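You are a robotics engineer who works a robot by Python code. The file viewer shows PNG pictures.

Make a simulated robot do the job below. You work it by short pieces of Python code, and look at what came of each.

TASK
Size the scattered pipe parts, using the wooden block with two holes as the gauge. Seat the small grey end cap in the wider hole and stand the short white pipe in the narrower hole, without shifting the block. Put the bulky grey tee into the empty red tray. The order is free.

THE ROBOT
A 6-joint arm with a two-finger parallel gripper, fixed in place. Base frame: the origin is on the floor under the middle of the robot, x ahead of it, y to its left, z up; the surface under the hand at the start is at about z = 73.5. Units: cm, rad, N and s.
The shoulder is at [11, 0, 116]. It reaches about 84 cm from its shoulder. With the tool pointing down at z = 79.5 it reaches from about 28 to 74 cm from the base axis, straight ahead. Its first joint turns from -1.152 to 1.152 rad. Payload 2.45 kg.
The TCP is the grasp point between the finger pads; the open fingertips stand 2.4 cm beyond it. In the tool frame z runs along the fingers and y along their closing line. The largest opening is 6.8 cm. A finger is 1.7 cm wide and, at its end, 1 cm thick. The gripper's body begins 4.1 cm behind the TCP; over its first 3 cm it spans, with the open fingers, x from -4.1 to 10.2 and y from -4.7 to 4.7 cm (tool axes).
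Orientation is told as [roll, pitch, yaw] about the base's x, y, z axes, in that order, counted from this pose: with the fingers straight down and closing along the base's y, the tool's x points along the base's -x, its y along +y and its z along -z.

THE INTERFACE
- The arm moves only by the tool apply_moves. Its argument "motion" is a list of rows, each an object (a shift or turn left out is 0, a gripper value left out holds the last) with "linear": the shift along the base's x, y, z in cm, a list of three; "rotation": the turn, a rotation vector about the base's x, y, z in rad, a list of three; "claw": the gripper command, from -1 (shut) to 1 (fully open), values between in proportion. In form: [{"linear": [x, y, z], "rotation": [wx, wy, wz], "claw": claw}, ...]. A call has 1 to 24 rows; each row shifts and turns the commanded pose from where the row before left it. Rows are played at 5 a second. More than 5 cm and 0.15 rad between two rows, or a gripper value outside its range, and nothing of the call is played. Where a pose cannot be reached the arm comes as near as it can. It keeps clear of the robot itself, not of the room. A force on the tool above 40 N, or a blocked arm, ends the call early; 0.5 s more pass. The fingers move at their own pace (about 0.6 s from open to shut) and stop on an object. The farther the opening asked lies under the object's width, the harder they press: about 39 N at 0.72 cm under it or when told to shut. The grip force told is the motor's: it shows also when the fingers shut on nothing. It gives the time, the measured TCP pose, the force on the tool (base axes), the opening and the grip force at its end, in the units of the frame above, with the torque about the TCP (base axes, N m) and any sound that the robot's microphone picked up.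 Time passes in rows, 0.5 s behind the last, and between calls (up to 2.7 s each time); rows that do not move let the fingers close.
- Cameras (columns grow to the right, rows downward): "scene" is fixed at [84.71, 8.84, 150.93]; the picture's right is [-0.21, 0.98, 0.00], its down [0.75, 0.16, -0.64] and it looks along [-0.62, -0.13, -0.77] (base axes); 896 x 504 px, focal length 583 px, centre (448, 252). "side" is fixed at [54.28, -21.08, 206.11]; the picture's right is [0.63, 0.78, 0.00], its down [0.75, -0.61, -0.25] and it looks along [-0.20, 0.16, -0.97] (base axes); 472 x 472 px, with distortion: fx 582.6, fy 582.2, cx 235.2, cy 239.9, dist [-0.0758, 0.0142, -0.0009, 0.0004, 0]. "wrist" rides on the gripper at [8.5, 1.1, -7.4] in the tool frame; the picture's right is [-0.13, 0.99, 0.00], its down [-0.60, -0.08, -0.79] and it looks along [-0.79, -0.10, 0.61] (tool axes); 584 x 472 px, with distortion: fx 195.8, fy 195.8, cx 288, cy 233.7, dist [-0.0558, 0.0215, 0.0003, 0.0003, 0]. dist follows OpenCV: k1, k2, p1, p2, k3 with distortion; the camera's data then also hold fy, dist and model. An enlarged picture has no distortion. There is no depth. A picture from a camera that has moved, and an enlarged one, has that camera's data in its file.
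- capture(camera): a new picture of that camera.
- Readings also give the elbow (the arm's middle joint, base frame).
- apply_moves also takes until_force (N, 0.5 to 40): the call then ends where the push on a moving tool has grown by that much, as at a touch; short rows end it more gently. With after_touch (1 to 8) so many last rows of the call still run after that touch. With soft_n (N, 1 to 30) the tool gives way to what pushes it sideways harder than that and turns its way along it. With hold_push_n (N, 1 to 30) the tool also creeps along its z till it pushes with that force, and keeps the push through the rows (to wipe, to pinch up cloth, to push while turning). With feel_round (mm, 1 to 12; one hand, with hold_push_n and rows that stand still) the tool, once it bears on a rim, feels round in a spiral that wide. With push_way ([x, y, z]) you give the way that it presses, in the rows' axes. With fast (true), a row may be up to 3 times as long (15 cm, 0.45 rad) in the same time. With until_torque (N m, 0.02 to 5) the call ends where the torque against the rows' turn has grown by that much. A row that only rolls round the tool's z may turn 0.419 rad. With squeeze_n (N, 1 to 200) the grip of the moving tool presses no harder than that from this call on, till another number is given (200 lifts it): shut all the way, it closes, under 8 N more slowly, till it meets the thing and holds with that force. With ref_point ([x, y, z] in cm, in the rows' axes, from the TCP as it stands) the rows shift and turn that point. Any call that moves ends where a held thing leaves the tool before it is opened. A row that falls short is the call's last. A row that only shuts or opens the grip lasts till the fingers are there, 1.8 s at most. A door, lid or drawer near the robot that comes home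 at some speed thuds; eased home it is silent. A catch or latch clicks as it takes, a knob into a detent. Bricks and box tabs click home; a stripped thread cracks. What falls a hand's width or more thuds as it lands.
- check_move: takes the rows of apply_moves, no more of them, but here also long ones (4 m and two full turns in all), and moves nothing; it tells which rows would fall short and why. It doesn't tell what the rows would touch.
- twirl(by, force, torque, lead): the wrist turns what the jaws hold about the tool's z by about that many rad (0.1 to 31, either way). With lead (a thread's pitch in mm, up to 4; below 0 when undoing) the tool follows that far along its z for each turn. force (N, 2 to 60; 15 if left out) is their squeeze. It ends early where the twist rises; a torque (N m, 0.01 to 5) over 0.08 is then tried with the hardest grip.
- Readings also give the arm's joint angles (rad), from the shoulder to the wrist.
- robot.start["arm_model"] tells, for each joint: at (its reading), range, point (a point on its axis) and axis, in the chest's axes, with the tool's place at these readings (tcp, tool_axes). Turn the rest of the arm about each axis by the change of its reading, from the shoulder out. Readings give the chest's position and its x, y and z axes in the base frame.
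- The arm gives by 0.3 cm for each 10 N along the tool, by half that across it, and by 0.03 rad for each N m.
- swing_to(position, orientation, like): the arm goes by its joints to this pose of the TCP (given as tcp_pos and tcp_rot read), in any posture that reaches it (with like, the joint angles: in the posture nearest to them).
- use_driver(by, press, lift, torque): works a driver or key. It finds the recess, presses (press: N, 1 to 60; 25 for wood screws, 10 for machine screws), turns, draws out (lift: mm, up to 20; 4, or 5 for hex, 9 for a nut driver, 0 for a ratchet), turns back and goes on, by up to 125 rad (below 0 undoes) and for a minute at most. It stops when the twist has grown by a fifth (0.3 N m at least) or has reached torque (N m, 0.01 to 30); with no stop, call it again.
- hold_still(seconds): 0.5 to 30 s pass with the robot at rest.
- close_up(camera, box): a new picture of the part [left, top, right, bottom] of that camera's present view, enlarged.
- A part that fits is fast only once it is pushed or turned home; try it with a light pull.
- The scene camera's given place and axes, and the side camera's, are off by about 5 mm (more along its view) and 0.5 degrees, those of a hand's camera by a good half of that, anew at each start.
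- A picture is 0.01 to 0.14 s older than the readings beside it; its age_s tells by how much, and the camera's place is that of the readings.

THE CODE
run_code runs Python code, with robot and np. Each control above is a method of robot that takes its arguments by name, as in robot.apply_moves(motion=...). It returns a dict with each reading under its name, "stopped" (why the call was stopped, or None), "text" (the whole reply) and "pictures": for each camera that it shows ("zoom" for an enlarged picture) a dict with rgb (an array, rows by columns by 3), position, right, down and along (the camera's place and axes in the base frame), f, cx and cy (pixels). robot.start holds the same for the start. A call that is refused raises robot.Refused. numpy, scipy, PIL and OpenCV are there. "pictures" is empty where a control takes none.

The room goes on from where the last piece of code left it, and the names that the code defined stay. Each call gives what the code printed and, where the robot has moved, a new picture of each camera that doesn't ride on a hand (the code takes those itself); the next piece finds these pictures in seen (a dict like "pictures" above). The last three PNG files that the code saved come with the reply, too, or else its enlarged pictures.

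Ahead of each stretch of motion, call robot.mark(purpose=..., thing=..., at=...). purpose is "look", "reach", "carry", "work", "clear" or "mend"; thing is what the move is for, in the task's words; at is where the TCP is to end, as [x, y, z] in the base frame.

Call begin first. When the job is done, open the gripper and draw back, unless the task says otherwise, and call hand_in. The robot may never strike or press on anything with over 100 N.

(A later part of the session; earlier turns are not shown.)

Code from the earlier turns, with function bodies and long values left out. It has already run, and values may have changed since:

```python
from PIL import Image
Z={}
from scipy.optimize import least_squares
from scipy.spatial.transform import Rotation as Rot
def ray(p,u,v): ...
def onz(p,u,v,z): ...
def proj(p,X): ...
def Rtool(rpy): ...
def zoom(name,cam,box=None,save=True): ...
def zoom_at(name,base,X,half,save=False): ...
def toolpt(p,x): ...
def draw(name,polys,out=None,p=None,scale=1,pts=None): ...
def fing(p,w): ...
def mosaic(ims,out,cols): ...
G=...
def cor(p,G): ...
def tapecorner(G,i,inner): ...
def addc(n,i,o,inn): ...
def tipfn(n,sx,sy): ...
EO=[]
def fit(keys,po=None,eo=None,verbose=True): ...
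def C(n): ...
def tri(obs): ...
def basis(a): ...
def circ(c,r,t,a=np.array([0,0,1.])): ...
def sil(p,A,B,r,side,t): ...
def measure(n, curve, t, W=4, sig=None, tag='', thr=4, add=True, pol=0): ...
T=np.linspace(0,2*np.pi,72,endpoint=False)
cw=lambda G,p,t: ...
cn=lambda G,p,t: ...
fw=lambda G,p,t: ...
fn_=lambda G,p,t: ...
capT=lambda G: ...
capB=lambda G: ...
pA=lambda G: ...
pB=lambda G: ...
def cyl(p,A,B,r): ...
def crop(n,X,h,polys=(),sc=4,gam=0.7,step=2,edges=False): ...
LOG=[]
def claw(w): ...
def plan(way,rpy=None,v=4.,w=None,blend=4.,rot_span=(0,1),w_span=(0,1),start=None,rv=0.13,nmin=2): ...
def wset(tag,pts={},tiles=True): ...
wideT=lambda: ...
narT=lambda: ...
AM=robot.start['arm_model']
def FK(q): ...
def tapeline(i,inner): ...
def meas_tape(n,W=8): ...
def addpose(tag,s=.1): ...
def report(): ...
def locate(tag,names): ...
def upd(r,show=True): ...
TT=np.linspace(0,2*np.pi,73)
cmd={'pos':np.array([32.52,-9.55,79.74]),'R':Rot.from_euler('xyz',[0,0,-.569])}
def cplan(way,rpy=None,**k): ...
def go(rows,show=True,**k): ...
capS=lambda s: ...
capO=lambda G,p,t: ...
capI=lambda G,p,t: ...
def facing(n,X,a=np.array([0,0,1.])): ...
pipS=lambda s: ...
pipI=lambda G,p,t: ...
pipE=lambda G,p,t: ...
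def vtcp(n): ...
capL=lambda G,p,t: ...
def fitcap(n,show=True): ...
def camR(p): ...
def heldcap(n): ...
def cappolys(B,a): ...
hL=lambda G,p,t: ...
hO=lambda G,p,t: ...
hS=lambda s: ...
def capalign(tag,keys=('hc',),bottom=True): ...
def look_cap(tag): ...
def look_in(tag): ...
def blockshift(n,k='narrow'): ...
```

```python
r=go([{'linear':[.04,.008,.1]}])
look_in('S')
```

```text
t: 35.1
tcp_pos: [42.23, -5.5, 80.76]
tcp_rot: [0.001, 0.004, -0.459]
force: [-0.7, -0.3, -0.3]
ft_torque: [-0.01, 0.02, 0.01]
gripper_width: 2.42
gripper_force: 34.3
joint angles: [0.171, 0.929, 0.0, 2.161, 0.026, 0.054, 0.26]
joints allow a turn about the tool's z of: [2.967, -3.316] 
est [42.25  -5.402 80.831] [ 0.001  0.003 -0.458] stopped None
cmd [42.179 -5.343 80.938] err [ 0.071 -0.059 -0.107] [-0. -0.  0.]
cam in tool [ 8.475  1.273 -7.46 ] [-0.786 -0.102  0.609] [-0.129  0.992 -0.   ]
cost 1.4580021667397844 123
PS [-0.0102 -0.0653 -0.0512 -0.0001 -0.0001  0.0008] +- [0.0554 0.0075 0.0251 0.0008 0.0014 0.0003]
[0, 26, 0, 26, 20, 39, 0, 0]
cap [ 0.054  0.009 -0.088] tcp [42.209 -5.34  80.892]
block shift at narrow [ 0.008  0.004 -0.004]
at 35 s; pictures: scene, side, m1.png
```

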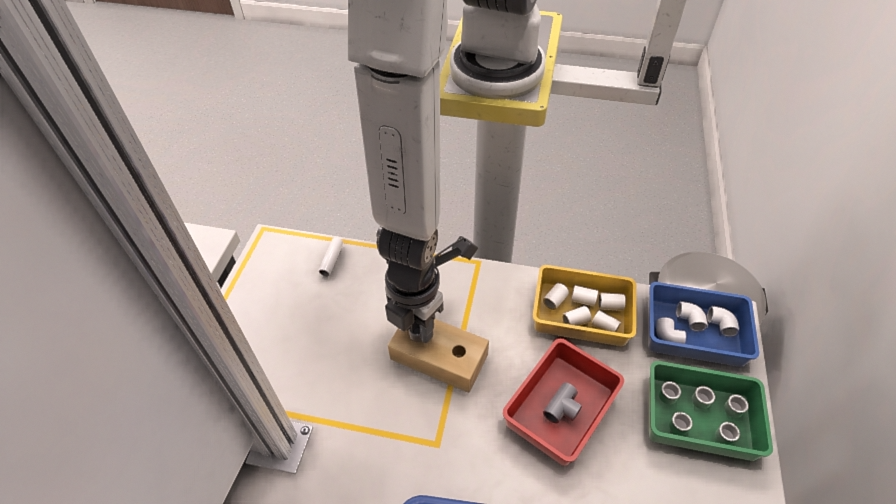

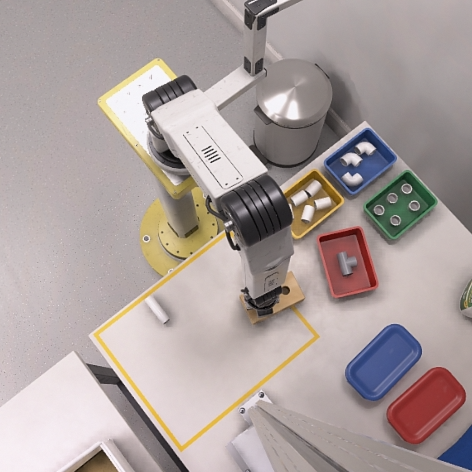

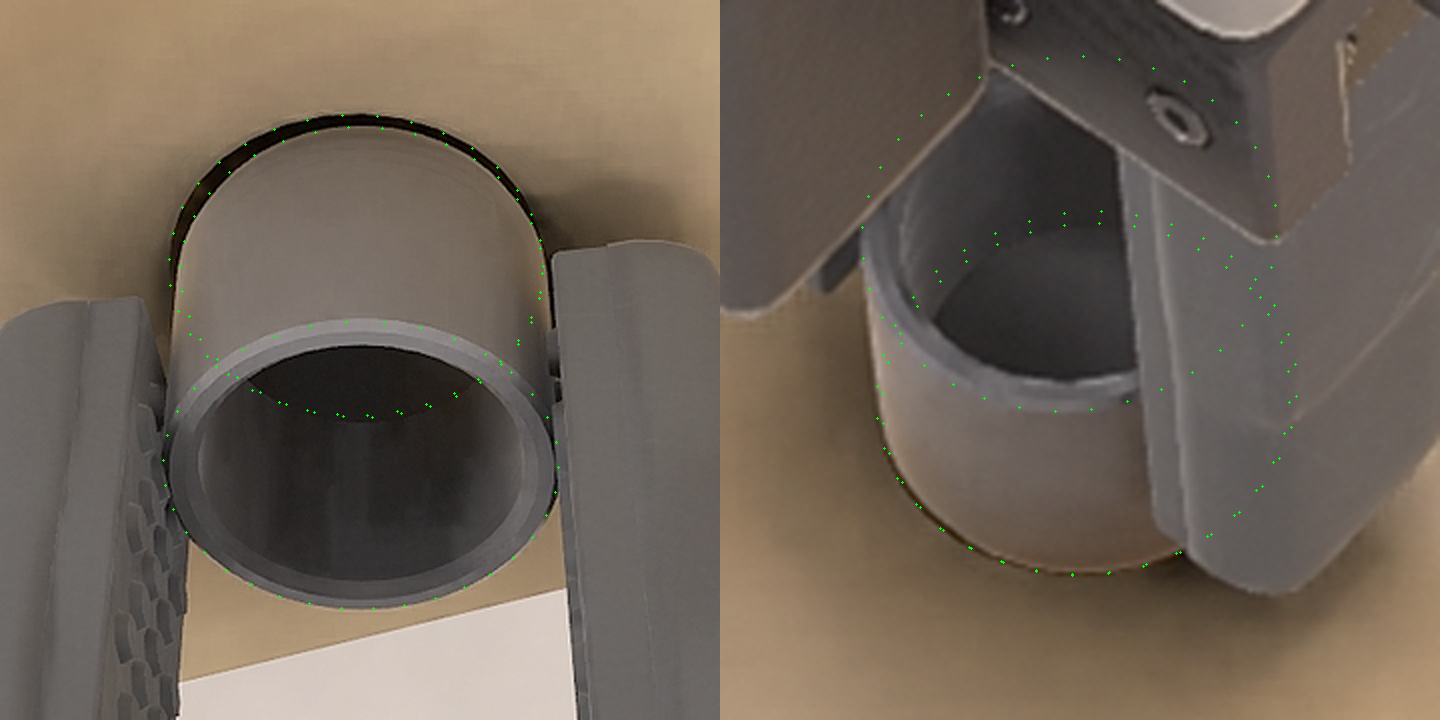

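```python
r=go([{'linear':[-.05,-.008,0]},{'linear':[0,0,-.04]}]+[{'linear':[0,0,-.12]}]*6,until_force=7)
look_in('T')
```

```text
t: 36.7
tcp_pos: [42.1, -5.39, 80.91]
tcp_rot: [0.001, 0.004, -0.459]
force: [1.0, -0.3, 0.7]
ft_torque: [-0.03, -0.02, -0.02]
gripper_width: 2.42
gripper_force: 34.0
joint angles: [0.171, 0.929, 0.0, 2.164, 0.026, 0.052, 0.258]
joints allow a turn about the tool's z of: [2.967, -3.491]
stopped in row 5: the force on the tool changed by as much as was asked; the commanded pose now lies on the row's line, as far along as the tool got 
est [42.128 -5.36  80.858] [ 0.001  0.004 -0.457] stopped stopped in row 5: the force on the tool changed by as much as was asked; the commanded pose now lies on the row's line, as far along as the tool got
cmd [42.128 -5.36  80.858] err [0. 0. 0.] [0. 0. 0.]
cam in tool [ 8.356  1.127 -7.59 ] [-0.787 -0.103  0.608] [-0.129  0.992  0.   ]
cost 2.6142120839489618 122
PT [-0.0266  0.0655 -0.2183  0.0005 -0.0001  0.0002] +- [0.0558 0.0076 0.0255 0.0008 0.0014 0.0003]
[0, 28, 0, 26, 18, 38, 0, 0]
cap [-0.035 -0.01  -0.09 ] tcp [42.12  -5.353 80.886]
block shift at narrow [ 0.008  0.004 -0.004]
at 37 s; pictures: scene, side, m1.png
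```

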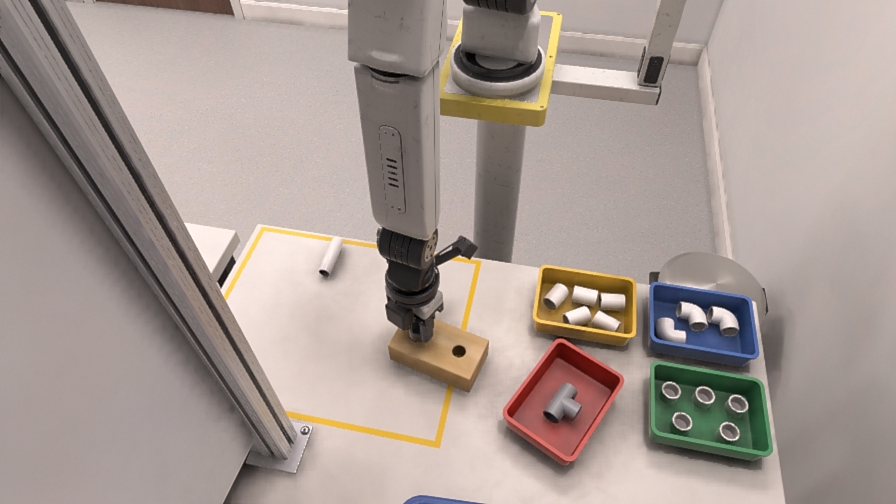

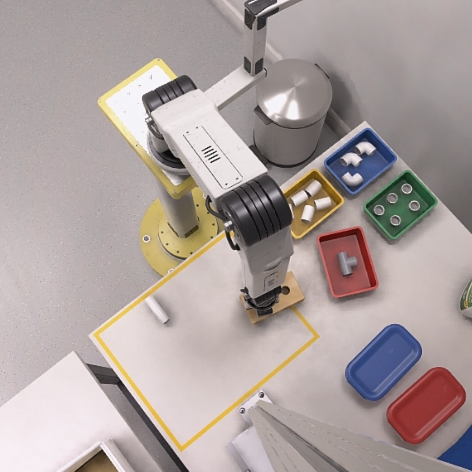

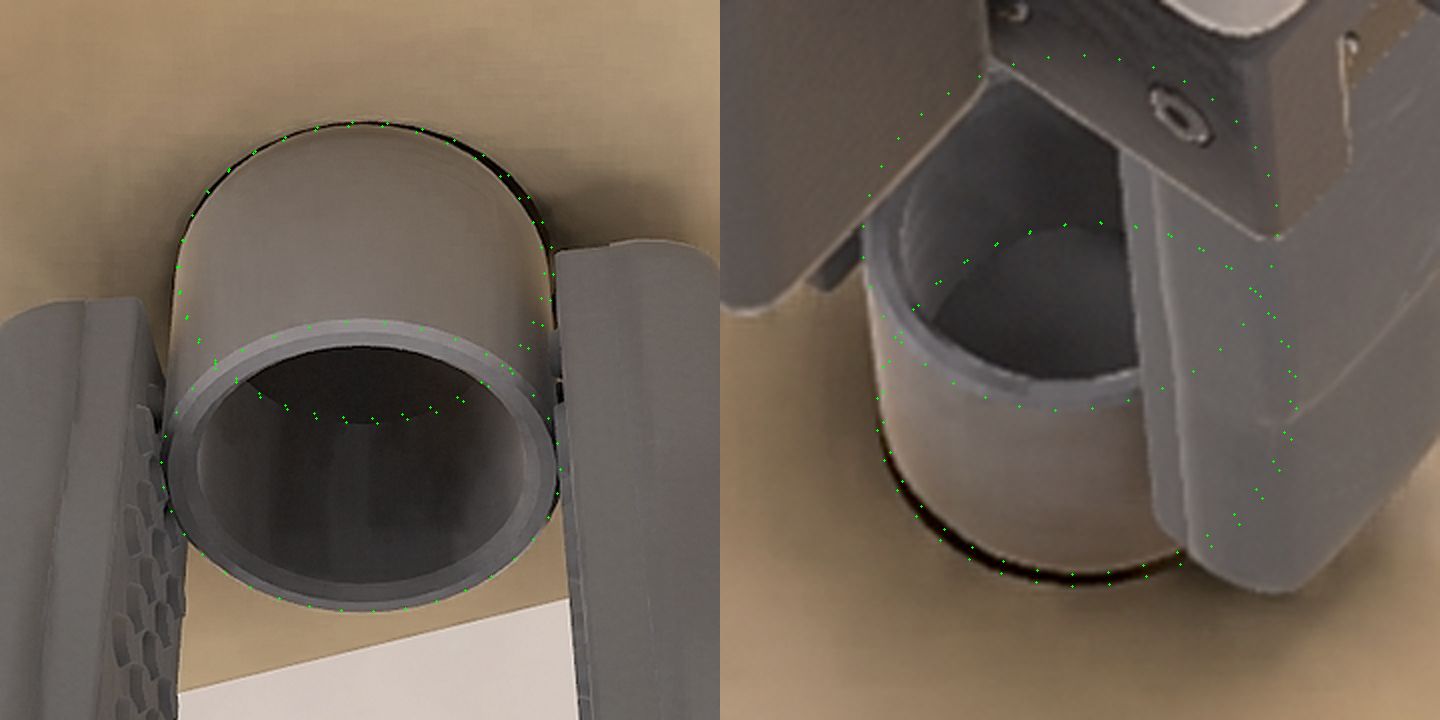

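```python
robot.mark(purpose='work',thing='small grey end cap',at=[42.16,-5.35,80.2])
r=go([{'linear':[0,0,0]}]*3,hold_push_n=8,feel_round=2)
look_in('U')
```

```text
t: 40.1
tcp_pos: [42.13, -5.56, 80.11]
tcp_rot: [0.001, 0.004, -0.459]
force: [0.3, 0.7, 0.2]
mean force: [-0.67, 0.2, 5.81]
ft_torque: [0.0, 0.03, 0.01]
gripper_width: 2.42
gripper_force: 34.3
joint angles: [0.176, 0.955, 0.0, 2.152, 0.037, 0.038, 0.244]
joints allow a turn about the tool's z of: [3.142, -3.665]
the tool went since the first touch: [-0.06, -0.15, -0.75]
stopped in row 3: it sank and bears again, or is held from two sides; the commanded pose is now the measured one 
est [42.076 -5.511 80.081] [ 0.001  0.004 -0.458] stopped stopped in row 3: it sank and bears again, or is held from two sides; the commanded pose is now the measured one
cmd [42.076 -5.511 80.081] err [0. 0. 0.] [0. 0. 0.]
cam in tool [ 8.434  1.215 -7.337] [-0.788 -0.1    0.608] [-0.126  0.992  0.   ]
cost 2.8208147084845354 135
PU [ 0.0055 -0.0679  0.0425  0.0006 -0.0001 -0.0023] +- [0.0542 0.007  0.0235 0.0008 0.0014 0.0003]
[0, 27, 0, 25, 27, 34, 10, 0]
cap [-0.105 -0.157 -0.851] tcp [42.031 -5.504 80.115]
block shift at narrow [-0.053 -0.156 -0.004]
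at 40 s; pictures: scene, side, m1.png
```

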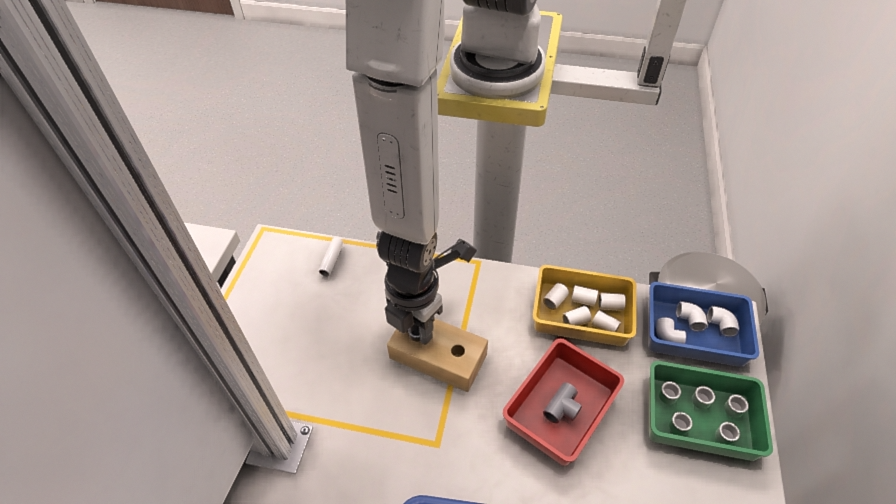

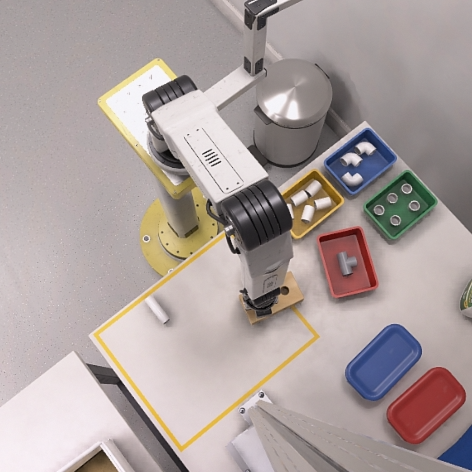

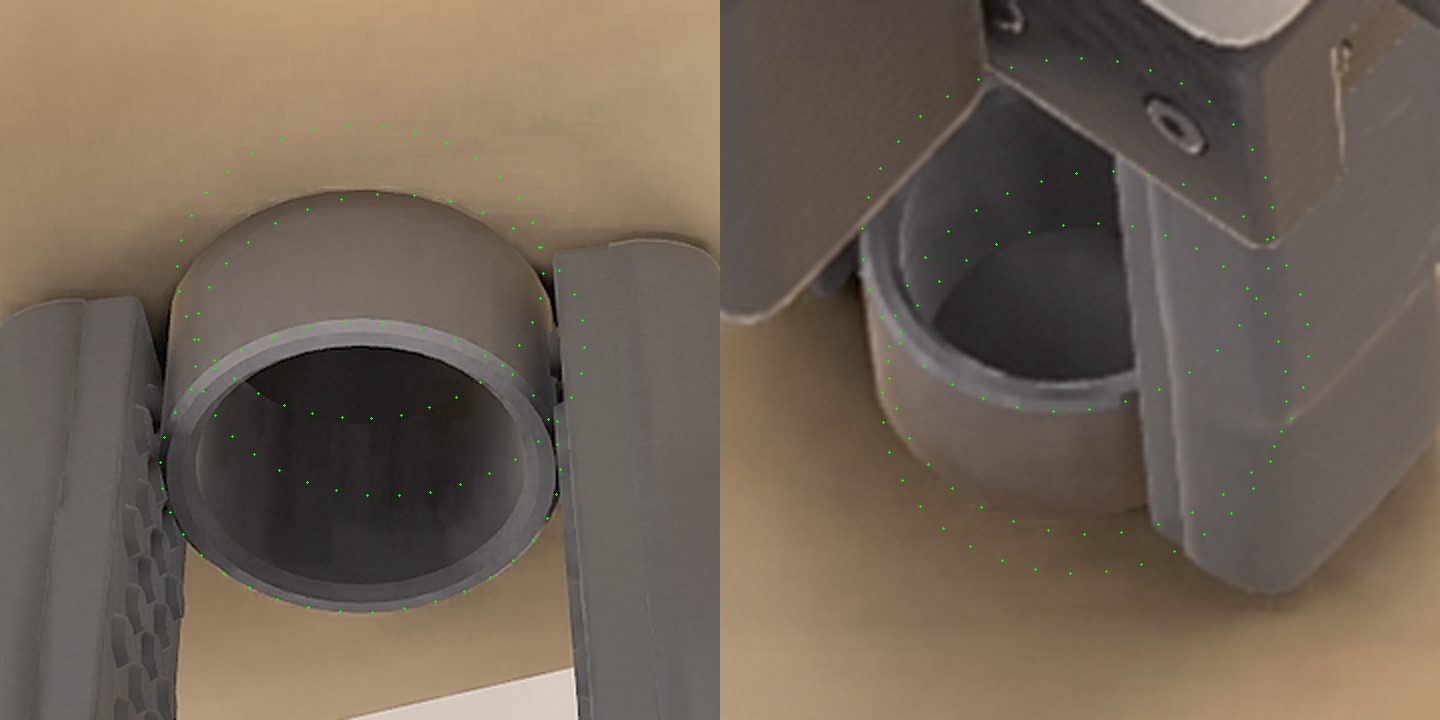

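```python
robot.mark(purpose='clear',thing='small grey end cap',at=[42.05,-5.5,80.3])
r=go([{'linear':[0,0,.06],'claw':claw(4.0)},{'linear':[0,0,.04]},{'linear':[0,0,.1]}])
namesV=wset('V',{'wide':(wideT(),45),'nar':(narT(),40)})
zoom('sV','scene',[345,285,494,369],False)
mosaic([crop('wV_wide',wideT(),180,sc=2),crop('sV',wideT(),90,sc=4)],'m1.png',2)
```

```text
t: 41.3
tcp_pos: [42.04, -5.64, 80.33]
tcp_rot: [0.001, 0.004, -0.459]
force: [-0.3, 0.6, -0.2]
ft_torque: [0.02, 0.01, 0.03]
gripper_width: 4.03
gripper_force: 0.1
joint angles: [0.178, 0.948, 0.0, 2.157, 0.035, 0.04, 0.243]
joints allow a turn about the tool's z of: [2.967, -3.491] 
est [42.012 -5.572 80.286] [ 0.001  0.004 -0.457] stopped None
cmd [42.076 -5.511 80.281] err [-0.063 -0.061  0.005] [ 0.    -0.     0.001]
cam in tool [ 8.441  1.217 -7.531] [-0.787 -0.102  0.609] [-0.129  0.992 -0.001]
at 41 s; pictures: scene, side, m1.png
```

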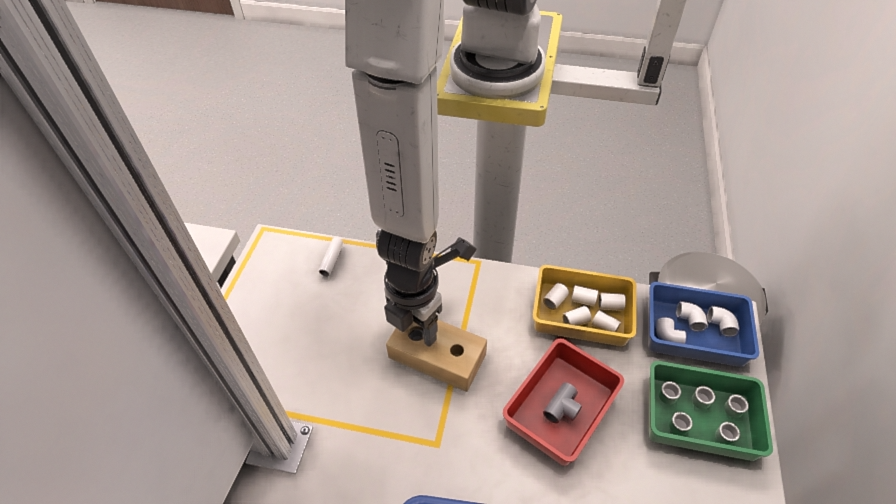

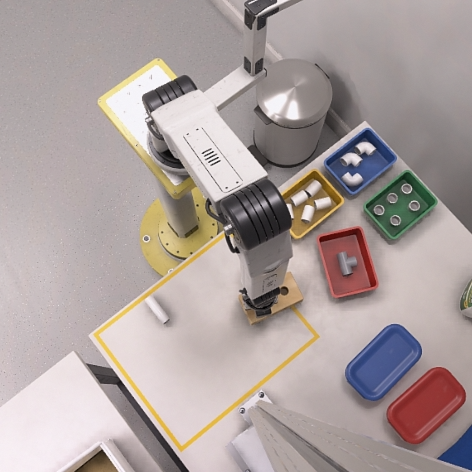

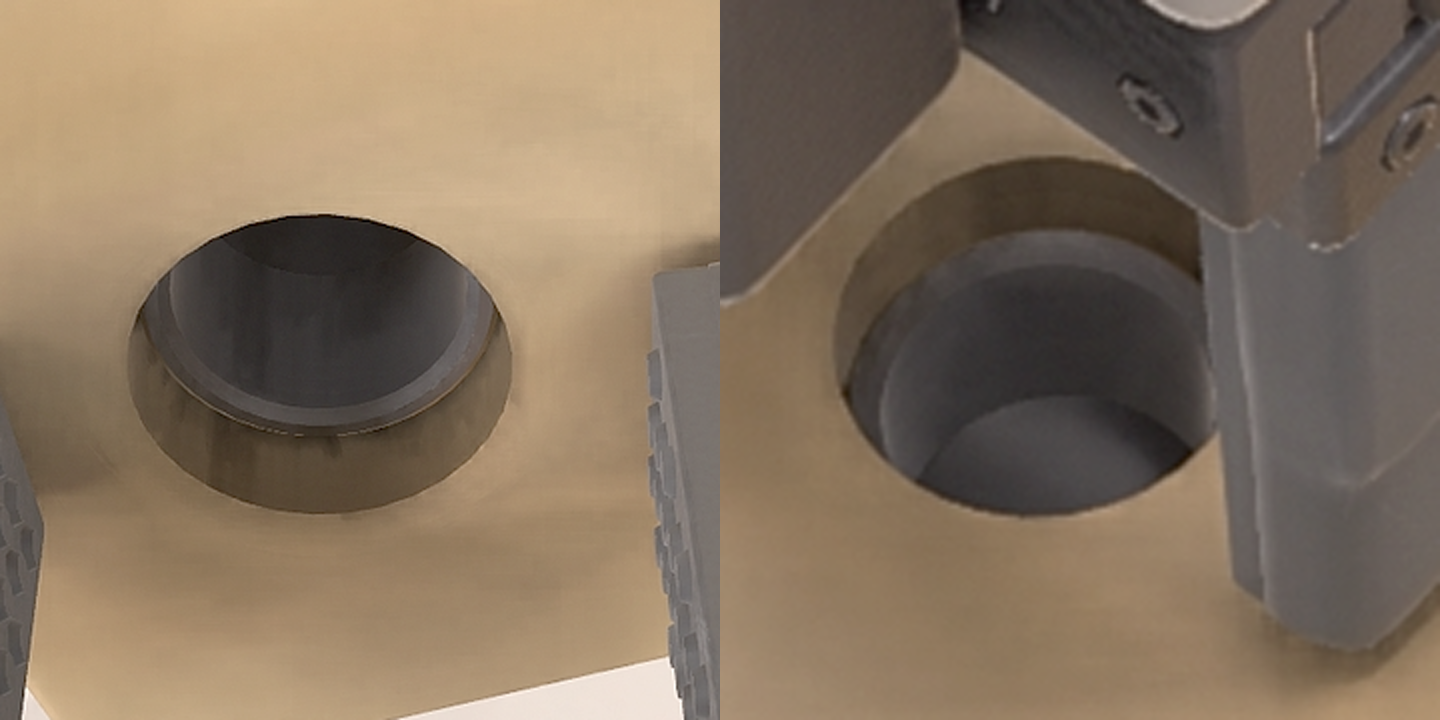

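```python
wide0,nar0=G['wide'].copy(),G['narrow'].copy()
EO_cal=list(EO);EO[:]=[]
locate('V',namesV)
G['wide'][:2]+=[-.1,-.2];G['narrow'][:2]+=[-.08,-.2]
for W in(12,5,3):
    measure('wV_wide',cw,T,W,tag='wide');measure('wV_nar',cn,T,W,tag='narrow');measure('sV',cn,T,min(W,6),tag='narrow');measure('sV',cw,facing('sV',wideT())+np.linspace(-3.2,.8,40),min(W,5),tag='wide')
    fit(['PV','wide','narrow'],po=[],verbose=W==3)
print('shift',G['wide']-wide0,G['narrow']-nar0)
G['hc']=wideT()-[0,0,2.85]
po=[hO(G,0,TT),cw(G,0,TT)]
mosaic([crop('wV_wide',wideT(),130,po,sc=3,gam=.5),crop('sV',wideT(),65,po,sc=6,gam=.5)],'m1.png',2)
def IK(X,R,q0):
    idx=[0,1,3,4,5,6]
    def f(x):
        q=np.zeros(7);q[idx]=x;P,e=FK(q);return np.r_[P-X,30*(Rot.from_euler('xyz',e)*R.inv()).as_rotvec()]
    s=least_squares(f,np.array(q0)[idx]);q=np.zeros(7);q[idx]=s.x;return q,s.cost
def jpath(rows,X=None,R=None,q=None):
    X=cmd['pos'].copy() if X is None else np.array(X,float);R=cmd['R'] if R is None else R;q=LOG[-1]['joint angles'] if q is None else q
    for row in rows:
        for k in range(4):
            X=X+np.array(row.get('linear',[0,0,0]))/4;R=Rot.from_rotvec(np.array(row.get('rotation',[0,0,0]))/4)*R;q,c=IK(X,R,q)
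        print(X.round(1),q.round(2),round(c,3))
    return X,R,q
for a in(.6,.785,.9): print(a,IK(np.array([32,-24,76]),Rot.from_euler('xyz',[0,a,0]),[.6,1,0,2,-.7,.8,0]))
for b,y in[(.785,0),(.97,0),(.67,0),(.785,-.5)]: print(b,y,IK(np.array([42.3,.8,82]),Rot.from_euler('xyz',[0,-b,y]),[0,1,0,2.3,0,-.8,0]))
print(AM['range'])
```

```text
cost 2.159004991060086 126
PV [-0.0099 -0.0561 -0.1413 -0.0004  0.0001  0.0004] +- [0.0555 0.0069 0.0228 0.0007 0.0014 0.0003]
[0, 26, 0, 26, 27, 35, 0, 0]
cost 3.465526248521406 388
PV [ 0.0114 -0.0551 -0.1465 -0.0004  0.0005  0.0004] +- [0.0104 0.0035 0.0097 0.0004 0.0005 0.0003]
wide [42.0215 -5.6511  1.2693] +- [0.0062 0.0062 0.0028]
narrow [43.5639  0.6475  1.0109] +- [0.0061 0.0033 0.0023]
shift [-0.144 -0.282 -0.001] [-0.091 -0.3   -0.001]
0.6 (array([ 0.659,  1.226,  0.   ,  1.752, -0.541,  0.735, -0.149]), np.float64(3.9912744892305316e-23))
0.785 (array([ 0.621,  1.306,  0.   ,  1.627, -0.526,  0.96 , -0.147]), np.float64(5.020652041870678e-24))
0.9 (array([ 0.603,  1.363,  0.   ,  1.545, -0.522,  1.098, -0.148]), np.float64(1.4969138957310446e-21))
0.785 0 (array([-0.043,  1.122,  0.   ,  2.427,  0.033, -1.193,  0.018]), np.float64(5.4579656851695636e-24))
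0.97 0 (array([-0.048,  1.247,  0.   ,  2.404,  0.04 , -1.479,  0.024]), np.float64(2.0361406453889127e-28))
0.67 0 (array([-0.04 ,  1.052,  0.   ,  2.426,  0.029, -1.006,  0.015]), np.float64(1.1617923072635055e-28))
0.785 -0.5 (array([-0.323,  1.093,  0.   ,  2.367,  0.653, -1.022,  0.273]), np.float64(5.057850256930537e-28))
[[-1.11701, 1.11701], [-0.31416, 2.70526], [0.0, 0.0], [0.03491, 2.56563], [-2.86234, 2.86234], [-2.00713, 2.00713], [-3.00197, 3.00197]]
at 41 s; pictures: m1.png
```

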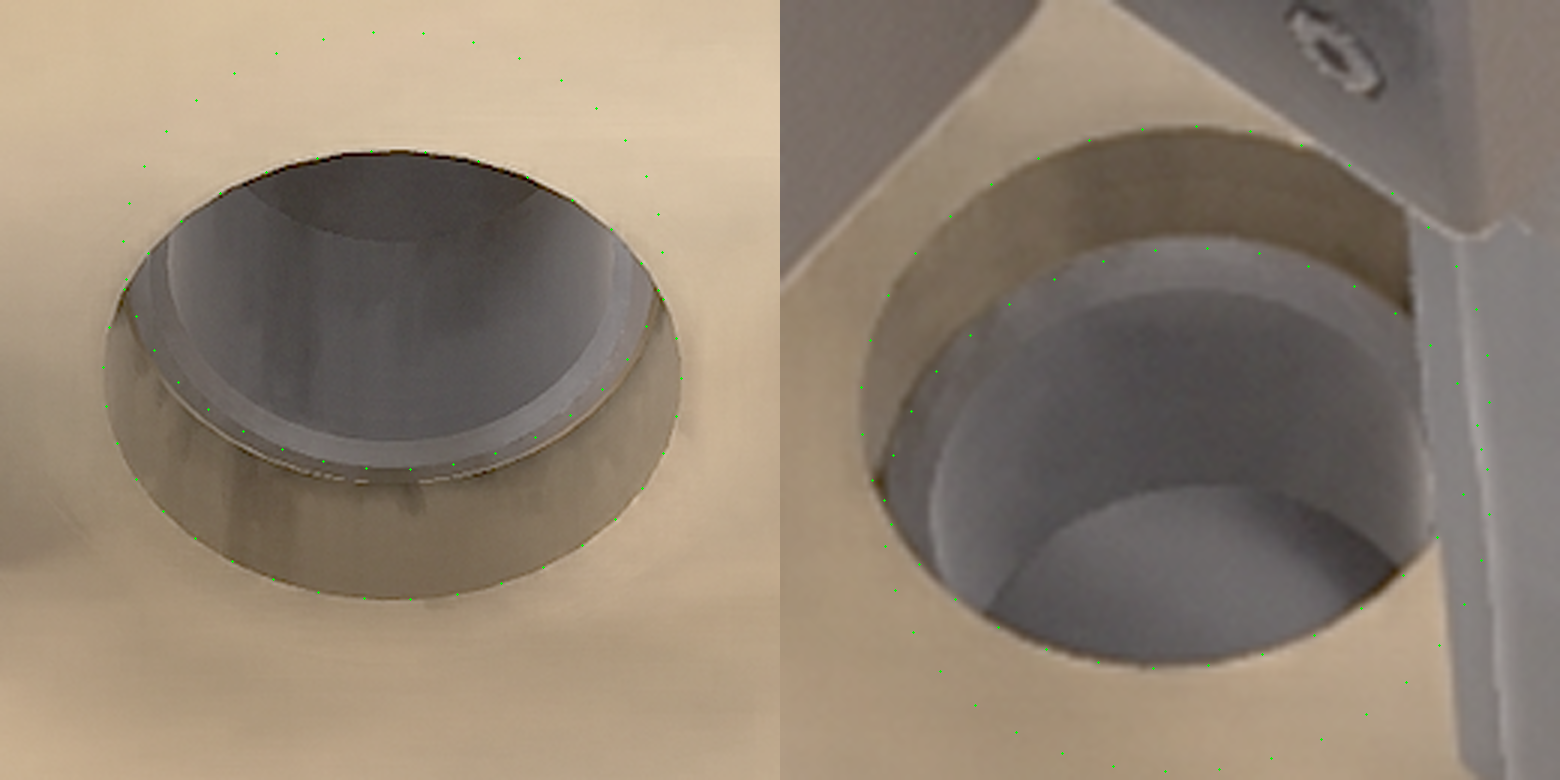

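```python
X,e=tri([('s_grip',320,320),('d_grip',275,323)]);print('front box corner in tool',Z['s_grip']['R'].T@(X-Z['s_grip']['tcp']),e)
pipeG=np.array([31.5,-23.98,75.95]);PITCH=0.785
rows=cplan([[42.0,-5.8,85],pipeG+[2.5,0,8],pipeG+[.8,0,2.8]],[0,PITCH,0],v=3.5,blend=5,rot_span=(.08,.9),rv=.11)
print(len(rows));X,R,q=jpath(rows)
place=narT()+[-1.47,0,6.5+.15+.6]
rows2=plan([pipeG+[0,0,9],place+[0,0,4],place],[0,-PITCH,0],start=(pipeG,[0,PITCH,0]),v=3,blend=5,rot_span=(.1,.88),rv=.12)
print(len(rows2));jpath(rows2,pipeG,R,q)
print(robot.check_move(motion=rows+[{'linear':[-.8,0,-2.8]},{'linear':[0,0,9]},{'linear':[float(x) for x in place-pipeG-[0,0,9]],'rotation':[0,-1.57,0]},{'linear':[0,0,-3.7]}])['text'])
```

```text
front box corner in tool [-3.964 -1.498 -4.172] [0.03, 0.03]
13
[42.1 -5.5 80.8] [0.18 0.93 0.   2.16 0.03 0.05 0.25] 0.0
[42.  -5.7 82.3] [0.18 0.88 0.   2.19 0.02 0.08 0.25] 0.0
[41.4 -7.1 84.2] [ 0.23  0.82  0.    2.18 -0.    0.23  0.18] 0.0
[40.4 -9.4 84.8] [ 0.3   0.82  0.    2.14 -0.06  0.36  0.12] 0.0
[ 39.4 -11.8  84.7] [ 0.36  0.85  0.    2.09 -0.12  0.47  0.06] 0.0
[ 38.3 -14.1  84.5] [ 0.42  0.88  0.    2.03 -0.18  0.58  0.01] 0.0
[ 37.3 -16.5  84.4] [ 0.47  0.92  0.    1.97 -0.25  0.69 -0.04] 0.0
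[ 36.3 -18.8  84.2] [ 0.52  0.96  0.    1.91 -0.31  0.79 -0.08] 0.0
[ 35.2 -21.2  83.9] [ 0.56  1.01  0.    1.84 -0.38  0.89 -0.13] 0.0
[ 34.  -23.1  82.8] [ 0.59  1.08  0.    1.77 -0.45  0.97 -0.17] 0.0
[ 32.9 -24.   80.7] [ 0.61  1.17  0.    1.71 -0.5   1.01 -0.18] 0.0
[ 32.5 -24.   79.2] [ 0.61  1.21  0.    1.69 -0.51  0.99 -0.16] 0.0
[ 32.3 -24.   78.8] [ 0.62  1.23  0.    1.68 -0.51  0.98 -0.16] 0.0
20
[ 31.5 -24.   76.4] [ 0.63  1.29  0.    1.65 -0.54  0.95 -0.14] 0.0
[ 31.5 -24.   77.6] [ 0.63  1.25  0.    1.68 -0.53  0.96 -0.15] 0.0
[ 31.5 -24.   79.7] [ 0.63  1.19  0.    1.73 -0.53  0.97 -0.16] 0.0
[ 31.6 -23.8  81.8] [ 0.65  1.07  0.    1.85 -0.52  0.85 -0.18] 0.0
[ 31.9 -23.   83.7] [ 0.65  0.97  0.    1.96 -0.49  0.74 -0.2 ] 0.0
[ 32.6 -21.5  85. ] [ 0.64  0.88  0.    2.05 -0.45  0.62 -0.21] 0.0
[ 33.4 -19.7  85.6] [ 0.61  0.82  0.    2.14 -0.4   0.49 -0.23] 0.0
[ 34.2 -17.8  85.9] [ 0.58  0.77  0.    2.22 -0.34  0.35 -0.25] 0.0
[ 35.  -15.9  86.2] [ 0.55  0.73  0.    2.29 -0.25  0.2  -0.31] 0.0
[ 35.8 -13.9  86.5] [ 0.52  0.71  0.    2.36  0.17  0.06 -0.69] 0.0
[ 36.6 -12.   86.8] [ 0.48  0.69  0.    2.42  2.55  0.11 -3.03] 0.0
[ 37.5 -10.1  87.1] [ 0.43  0.69  0.    2.48  2.75  0.27 -3.18] 0.0
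[38.3 -8.2 87.4] [ 0.37  0.7   0.    2.53  2.83  0.44 -3.21] 0.0
[39.1 -6.3 87.7] [ 0.31  0.73  0.    2.56  2.9   0.62 -3.22] 0.0
[39.9 -4.4 88. ] [ 0.23  0.77  0.    2.59  2.97  0.8  -3.21] 0.0
[40.7 -2.5 88.2] [ 0.14  0.82  0.    2.6   3.04  0.98 -3.19] 0.0
[41.6 -0.6 88. ] [ 0.03  0.88  0.    2.58  3.12  1.11 -3.15] 0.0
[42.1  0.6 86.5] [-0.03  0.94  0.    2.54  3.17  1.12 -3.13] 0.0
[42.1  0.6 85.2] [-0.04  1.    0.    2.51  3.17  1.15 -3.13] 0.0
[42.1  0.6 84.8] [-0.04  1.01  0.    2.5   3.17  1.16 -3.13] 0.0
would fall short: row 16 (row 16: the arm can't take that pose from this posture; short by 13.3 cm and 0.785 rad; another posture of the arm reaches the last pose)
at 41 s; pictures: scene, side
```

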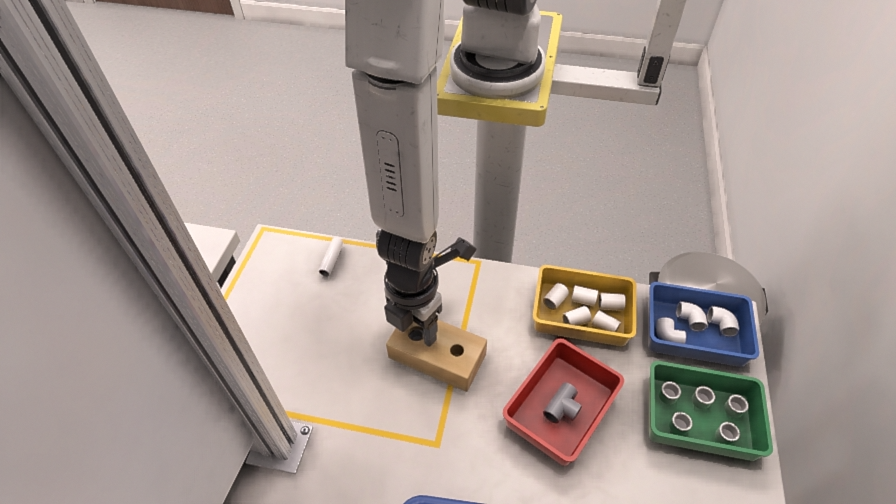

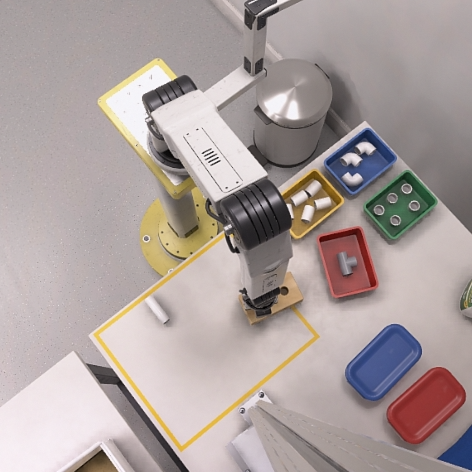

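```python
def jplan(way,X0,R0_,q0,R1,q1guess,n=18,span=(.1,.9),blend=5):
    for v in np.arange(4.5,1,-.05):
        base=plan(way,None,start=(X0,[0,0,0]),v=v,blend=blend)
        if len(base)>=n:break
    Xs=X0+np.cumsum([b['linear'] for b in base],axis=0);s=np.cumsum([np.linalg.norm(b['linear']) for b in base]);s/=s[-1]
    f=np.clip((s-span[0])/(span[1]-span[0]),0,1)
    ia=np.where(f==0)[0][-1];ib=np.where(f==1)[0][0]
    qa,_=IK(Xs[ia],R0_,q0);qb,_=IK(Xs[ib],R1,q1guess);rows=[];Rp=R0_;q=qa.copy()
    for i,X in enumerate(Xs):
        if i<=ia:R=R0_
        elif i>=ib:R=R1
        else:
            q=qa+(qb-qa)*f[i]
            def g(x):
                qq=q.copy();qq[[0,1,3]]=x;return FK(qq)[0]-X
            q[[0,1,3]]=least_squares(g,q[[0,1,3]]).x;R=Rot.from_euler('xyz',FK(q)[1])
        rows.append({'linear':base[i]['linear'],'rotation':[float(x) for x in (R*Rp.inv()).as_rotvec()]});Rp=R
    return rows
Rg=Rot.from_euler('xyz',[0,PITCH,0]);Rp_=Rot.from_euler('xyz',[0,-PITCH,0])
rows2=jplan([pipeG+[0,0,8.5],place+[0,0,2.2],place],pipeG,Rg,q,Rp_,[-.04,1.1,0,2.4,0,-1.2,0],n=20,span=(.08,.93))
print(len(rows2),max(np.linalg.norm(r_['rotation']) for r_ in rows2));jpath(rows2,pipeG,Rg,q)
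tot=(Rg*cmd['R'].inv()).as_rotvec()
pre=[{'linear':[0,0,4]},{'linear':[float(x) for x in pipeG-cmd['pos']-[0,0,4]],'rotation':[float(x) for x in tot]}]
print(robot.check_move(motion=pre+rows2+[{'linear':[0,0,-3.7]}])['text'])
```

```text
20 0.15431391756130516
[ 31.5 -24.   76.3] [ 0.63  1.29  0.    1.65 -0.54  0.95 -0.14] 0.0
[ 31.5 -24.   77.5] [ 0.63  1.26  0.    1.68 -0.53  0.96 -0.15] 0.0
[ 31.5 -24.   79.5] [ 0.64  1.17  0.    1.76 -0.52  0.9  -0.14] 0.0
[ 31.6 -23.7  81.5] [ 0.67  1.05  0.    1.88 -0.48  0.76 -0.13] 0.0
[ 32.  -22.9  83.2] [ 0.69  0.94  0.    2.   -0.45  0.62 -0.12] 0.0
[ 32.6 -21.4  84.4] [ 0.67  0.86  0.    2.1  -0.41  0.48 -0.11] 0.0
[ 33.3 -19.7  84.9] [ 0.65  0.81  0.    2.18 -0.37  0.34 -0.1 ] 0.0
[ 34.1 -17.9  85.1] [ 0.62  0.78  0.    2.26 -0.34  0.2  -0.09] 0.0
[ 34.9 -16.1  85.3] [ 0.58  0.76  0.    2.32 -0.3   0.06 -0.08] 0.0
[ 35.7 -14.3  85.5] [ 0.54  0.74  0.    2.38 -0.26 -0.08 -0.07] 0.0
[ 36.5 -12.4  85.7] [ 0.48  0.74  0.    2.44 -0.23 -0.22 -0.06] 0.0
[ 37.2 -10.6  85.8] [ 0.43  0.75  0.    2.48 -0.19 -0.36 -0.05] 0.0
[38.  -8.8 86. ] [ 0.36  0.76  0.    2.51 -0.16 -0.5  -0.04] 0.0
[38.8 -7.  86.2] [ 0.29  0.79  0.    2.54 -0.12 -0.64 -0.03] 0.0
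[39.6 -5.2 86.4] [ 0.21  0.82  0.    2.56 -0.08 -0.78 -0.02] 0.0
[40.4 -3.4 86.6] [ 0.14  0.86  0.    2.57 -0.05 -0.92 -0.01] 0.0
[41.2 -1.5 86.6] [ 0.06  0.91  0.    2.56 -0.01 -1.06 -0.  ] 0.0
[41.9  0.2 86.2] [-0.01  0.96  0.    2.54  0.01 -1.14  0.  ] 0.0
[42.1  0.6 85.2] [-0.03  1.    0.    2.51  0.03 -1.15  0.01] 0.0
[42.1  0.6 84.8] [-0.03  1.01  0.    2.5   0.03 -1.16  0.01] 0.0
would fall short: row 18, 19 (row 18: joint 3 at its end (1 is at the shoulder); short by 1.1 cm and 0.052 rad; another posture of the arm reaches the last pose)
at 41 s; pictures: scene, side
```

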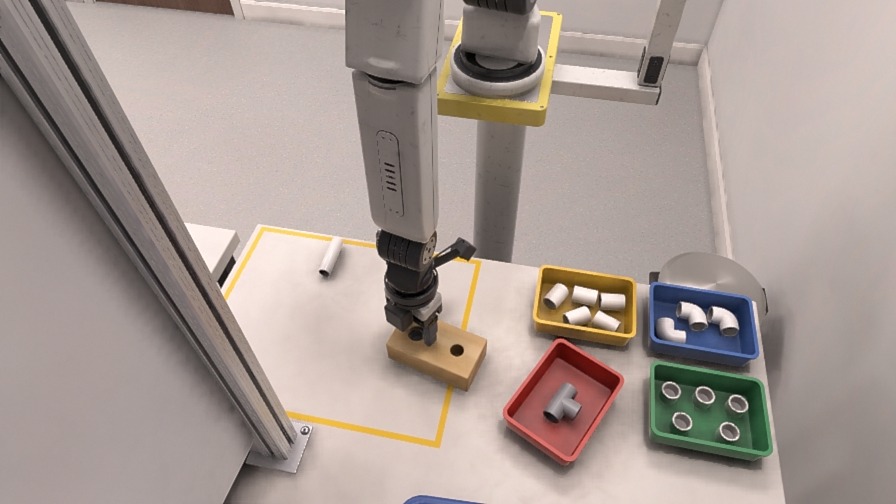

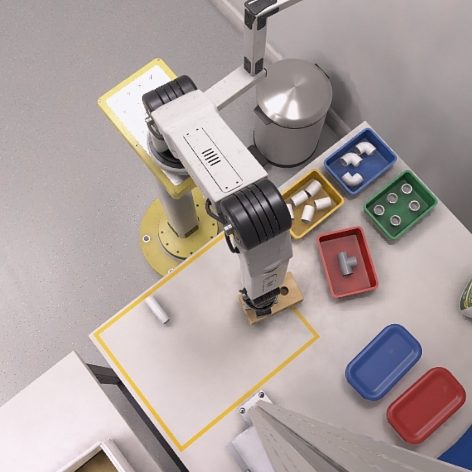

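```python
pipeG=np.array([31.1,-23.98,75.97]);place=narT()+[-1.49,0,6.1+.15+.6]
qg,_=IK(pipeG,Rg,q)
def carry(X0,R0_,place,R1): return jplan([X0+[0,0,8.5],[41.5,-11,86.3],place+[1.0,-.6,1.8],place],X0,R0_,qg,R1,[-.04,1.1,0,2.4,0,-1.2,0],n=21,span=(.06,.97))
rows2=carry(pipeG,Rg,place,Rp_)
print(len(rows2),max(np.linalg.norm(r_['rotation']) for r_ in rows2));jpath(rows2,pipeG,Rg,qg)
X=pipeG.copy();R=Rg
for row in rows2:
    X=X+row['linear'];R=Rot.from_rotvec(row['rotation'])*R;print((X+(R*Rg.inv()).apply([-6.1,0,-1.49])).round(1),end=' ')
pre=[{'linear':[0,0,4]},{'linear':[float(x) for x in pipeG-cmd['pos']-[0,0,4]],'rotation':[float(x) for x in tot]}]
print(robot.check_move(motion=pre+rows2+[{'linear':[0,0,-3.7]}])['text'])
```

```text
21 0.14027332863251832
[ 31.1 -24.   76.4] [ 0.63  1.29  0.    1.66 -0.54  0.94 -0.14] 0.0
[ 31.1 -24.   77.5] [ 0.63  1.25  0.    1.69 -0.54  0.95 -0.14] 0.0
[ 31.1 -24.   79.4] [ 0.66  1.16  0.    1.79 -0.52  0.86 -0.14] 0.0
[ 31.2 -23.8  81.4] [ 0.69  1.05  0.    1.89 -0.49  0.74 -0.13] 0.0
[ 31.7 -23.2  83.1] [ 0.7   0.95  0.    2.   -0.45  0.61 -0.12] 0.0
[ 32.7 -22.   84.3] [ 0.68  0.87  0.    2.08 -0.42  0.49 -0.11] 0.0
[ 33.8 -20.6  84.9] [ 0.66  0.82  0.    2.15 -0.39  0.37 -0.1 ] 0.0
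[ 35.  -19.1  85.2] [ 0.62  0.79  0.    2.21 -0.35  0.24 -0.09] 0.0
[ 36.2 -17.6  85.4] [ 0.59  0.77  0.    2.26 -0.32  0.12 -0.08] 0.0
[ 37.4 -16.1  85.6] [ 0.55  0.75  0.    2.31 -0.29 -0.01 -0.07] 0.0
[ 38.6 -14.6  85.8] [ 0.5   0.74  0.    2.35 -0.25 -0.13 -0.06] 0.0
[ 39.7 -13.   86. ] [ 0.46  0.75  0.    2.38 -0.22 -0.25 -0.05] 0.0
[ 40.6 -11.3  86.1] [ 0.4   0.75  0.    2.41 -0.19 -0.38 -0.05] 0.0
[41.4 -9.5 86.2] [ 0.35  0.77  0.    2.44 -0.15 -0.5  -0.04] 0.0
[41.9 -7.7 86.3] [ 0.28  0.8   0.    2.47 -0.12 -0.63 -0.03] 0.0
[42.2 -5.8 86.3] [ 0.22  0.83  0.    2.49 -0.08 -0.75 -0.02] 0.0
[42.5 -3.9 86.2] [ 0.14  0.86  0.    2.5  -0.05 -0.88 -0.01] 0.0
[42.7 -2.  86.1] [ 0.07  0.91  0.    2.51 -0.02 -1.    0.  ] 0.0
[42.7 -0.1 85.6] [-0.    0.98  0.    2.5   0.02 -1.12  0.01] 0.0
[42.3  0.5 84.7] [-0.03  1.01  0.    2.5   0.02 -1.15  0.01] 0.0
[42.1  0.6 84.4] [-0.04  1.03  0.    2.49  0.03 -1.16  0.01] 0.0
[ 25.  -24.   74.9] [ 25. -24.  76.] [ 25.2 -23.7  77.4] [ 25.6 -23.3  78.6] [ 26.5 -22.5  79.7] [ 27.9 -21.4  80.3] [ 29.5 -20.   80.4] [ 31.2 -18.6  80.2] [ 32.9 -17.1  80.1] [ 34.6 -15.7  80. ] [ 36.4 -14.3  79.9] [ 38.  -12.8  79.9] [ 39.4 -11.2  80. ] [40.7 -9.5 80. ] [41.7 -7.6 80. ] [42.5 -5.8 80. ] [43.2 -3.9 80. ] [43.8 -2.  79.9] [44.1 -0.1 79.5] [43.7  0.5 78.6] [43.6  0.6 78.3] every row is in reach
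at 41 s; pictures: scene, side
```

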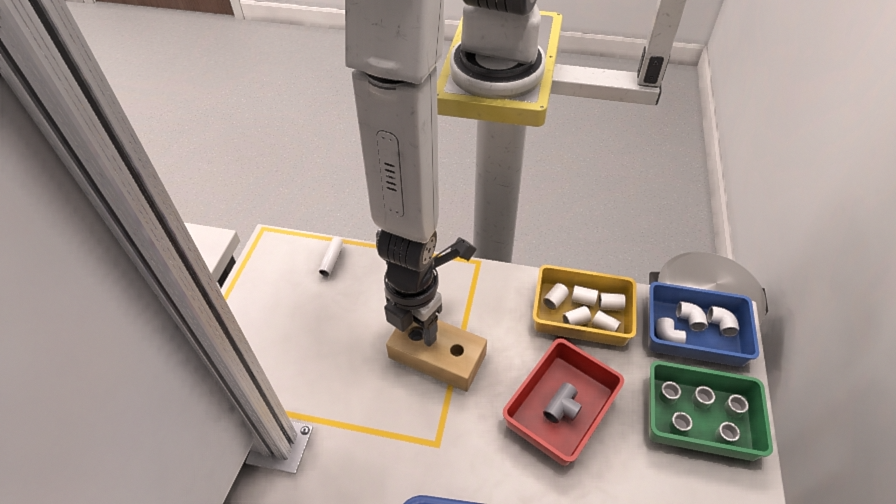

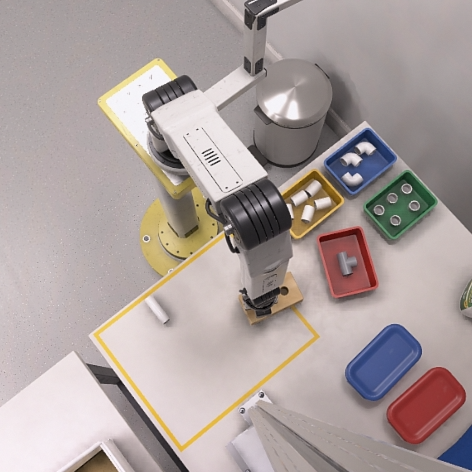

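```python
robot.mark(purpose='reach',thing='short white pipe',at=[float(x) for x in pipeG])
rows=cplan([[42.0,-5.8,85],pipeG+[2.5,0,8],pipeG+[.6,0,2.5]],[0,PITCH,0],v=3.5,blend=5,rot_span=(.08,.9),rv=.11)
r=go(rows)
pm=(pA(G)+pB(G))/2
namesW=wset('W',{'pipe':(pm,60)})
locate('W',namesW);print('vision tcp',vtcp('wW'))
zoom('sW','scene',[270,215,419,299],False)
mosaic([Z['wW']['rgb'],crop('wW_pipe',pm,236,cyl(C('wW_pipe'),pA(G),pB(G),.97),sc=1,gam=1.5)],'m1.png',2);Image.fromarray(Z['sW']['rgb']).save('m2.png')
```

```text
t: 44.4
tcp_pos: [31.67, -24.07, 78.39]
tcp_rot: [0.0, 0.784, 0.005]
force: [0.0, 0.8, -0.7]
ft_torque: [0.0, 0.02, 0.03]
gripper_width: 4.03
gripper_force: 0.1
joint angles: [0.623, 1.227, 0.0, 1.7, -0.529, 0.963, -0.152]
joints allow a turn about the tool's z of: [3.142, -2.793] 
est [ 31.74  -23.964  78.487] [-0.     0.783  0.004] stopped None
cmd [ 31.7  -23.98  78.47] err [0.04  0.016 0.017] [-0.    -0.002  0.005]
cam in tool [ 8.439  1.344 -7.576] [-0.785 -0.102  0.611] [-0.128  0.992  0.001]
cost 7.450917663778285 152
PW [-0.1279 -0.1405 -0.1794  0.0004 -0.002  -0.0019] +- [0.0216 0.0579 0.0534 0.0015 0.001  0.0006]
[35, 26, 26, 25, 0, 0, 28]
vision tcp [ 31.721 -23.93   78.503]
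at 44 s; pictures: scene, side, m1.png, m2.png
```

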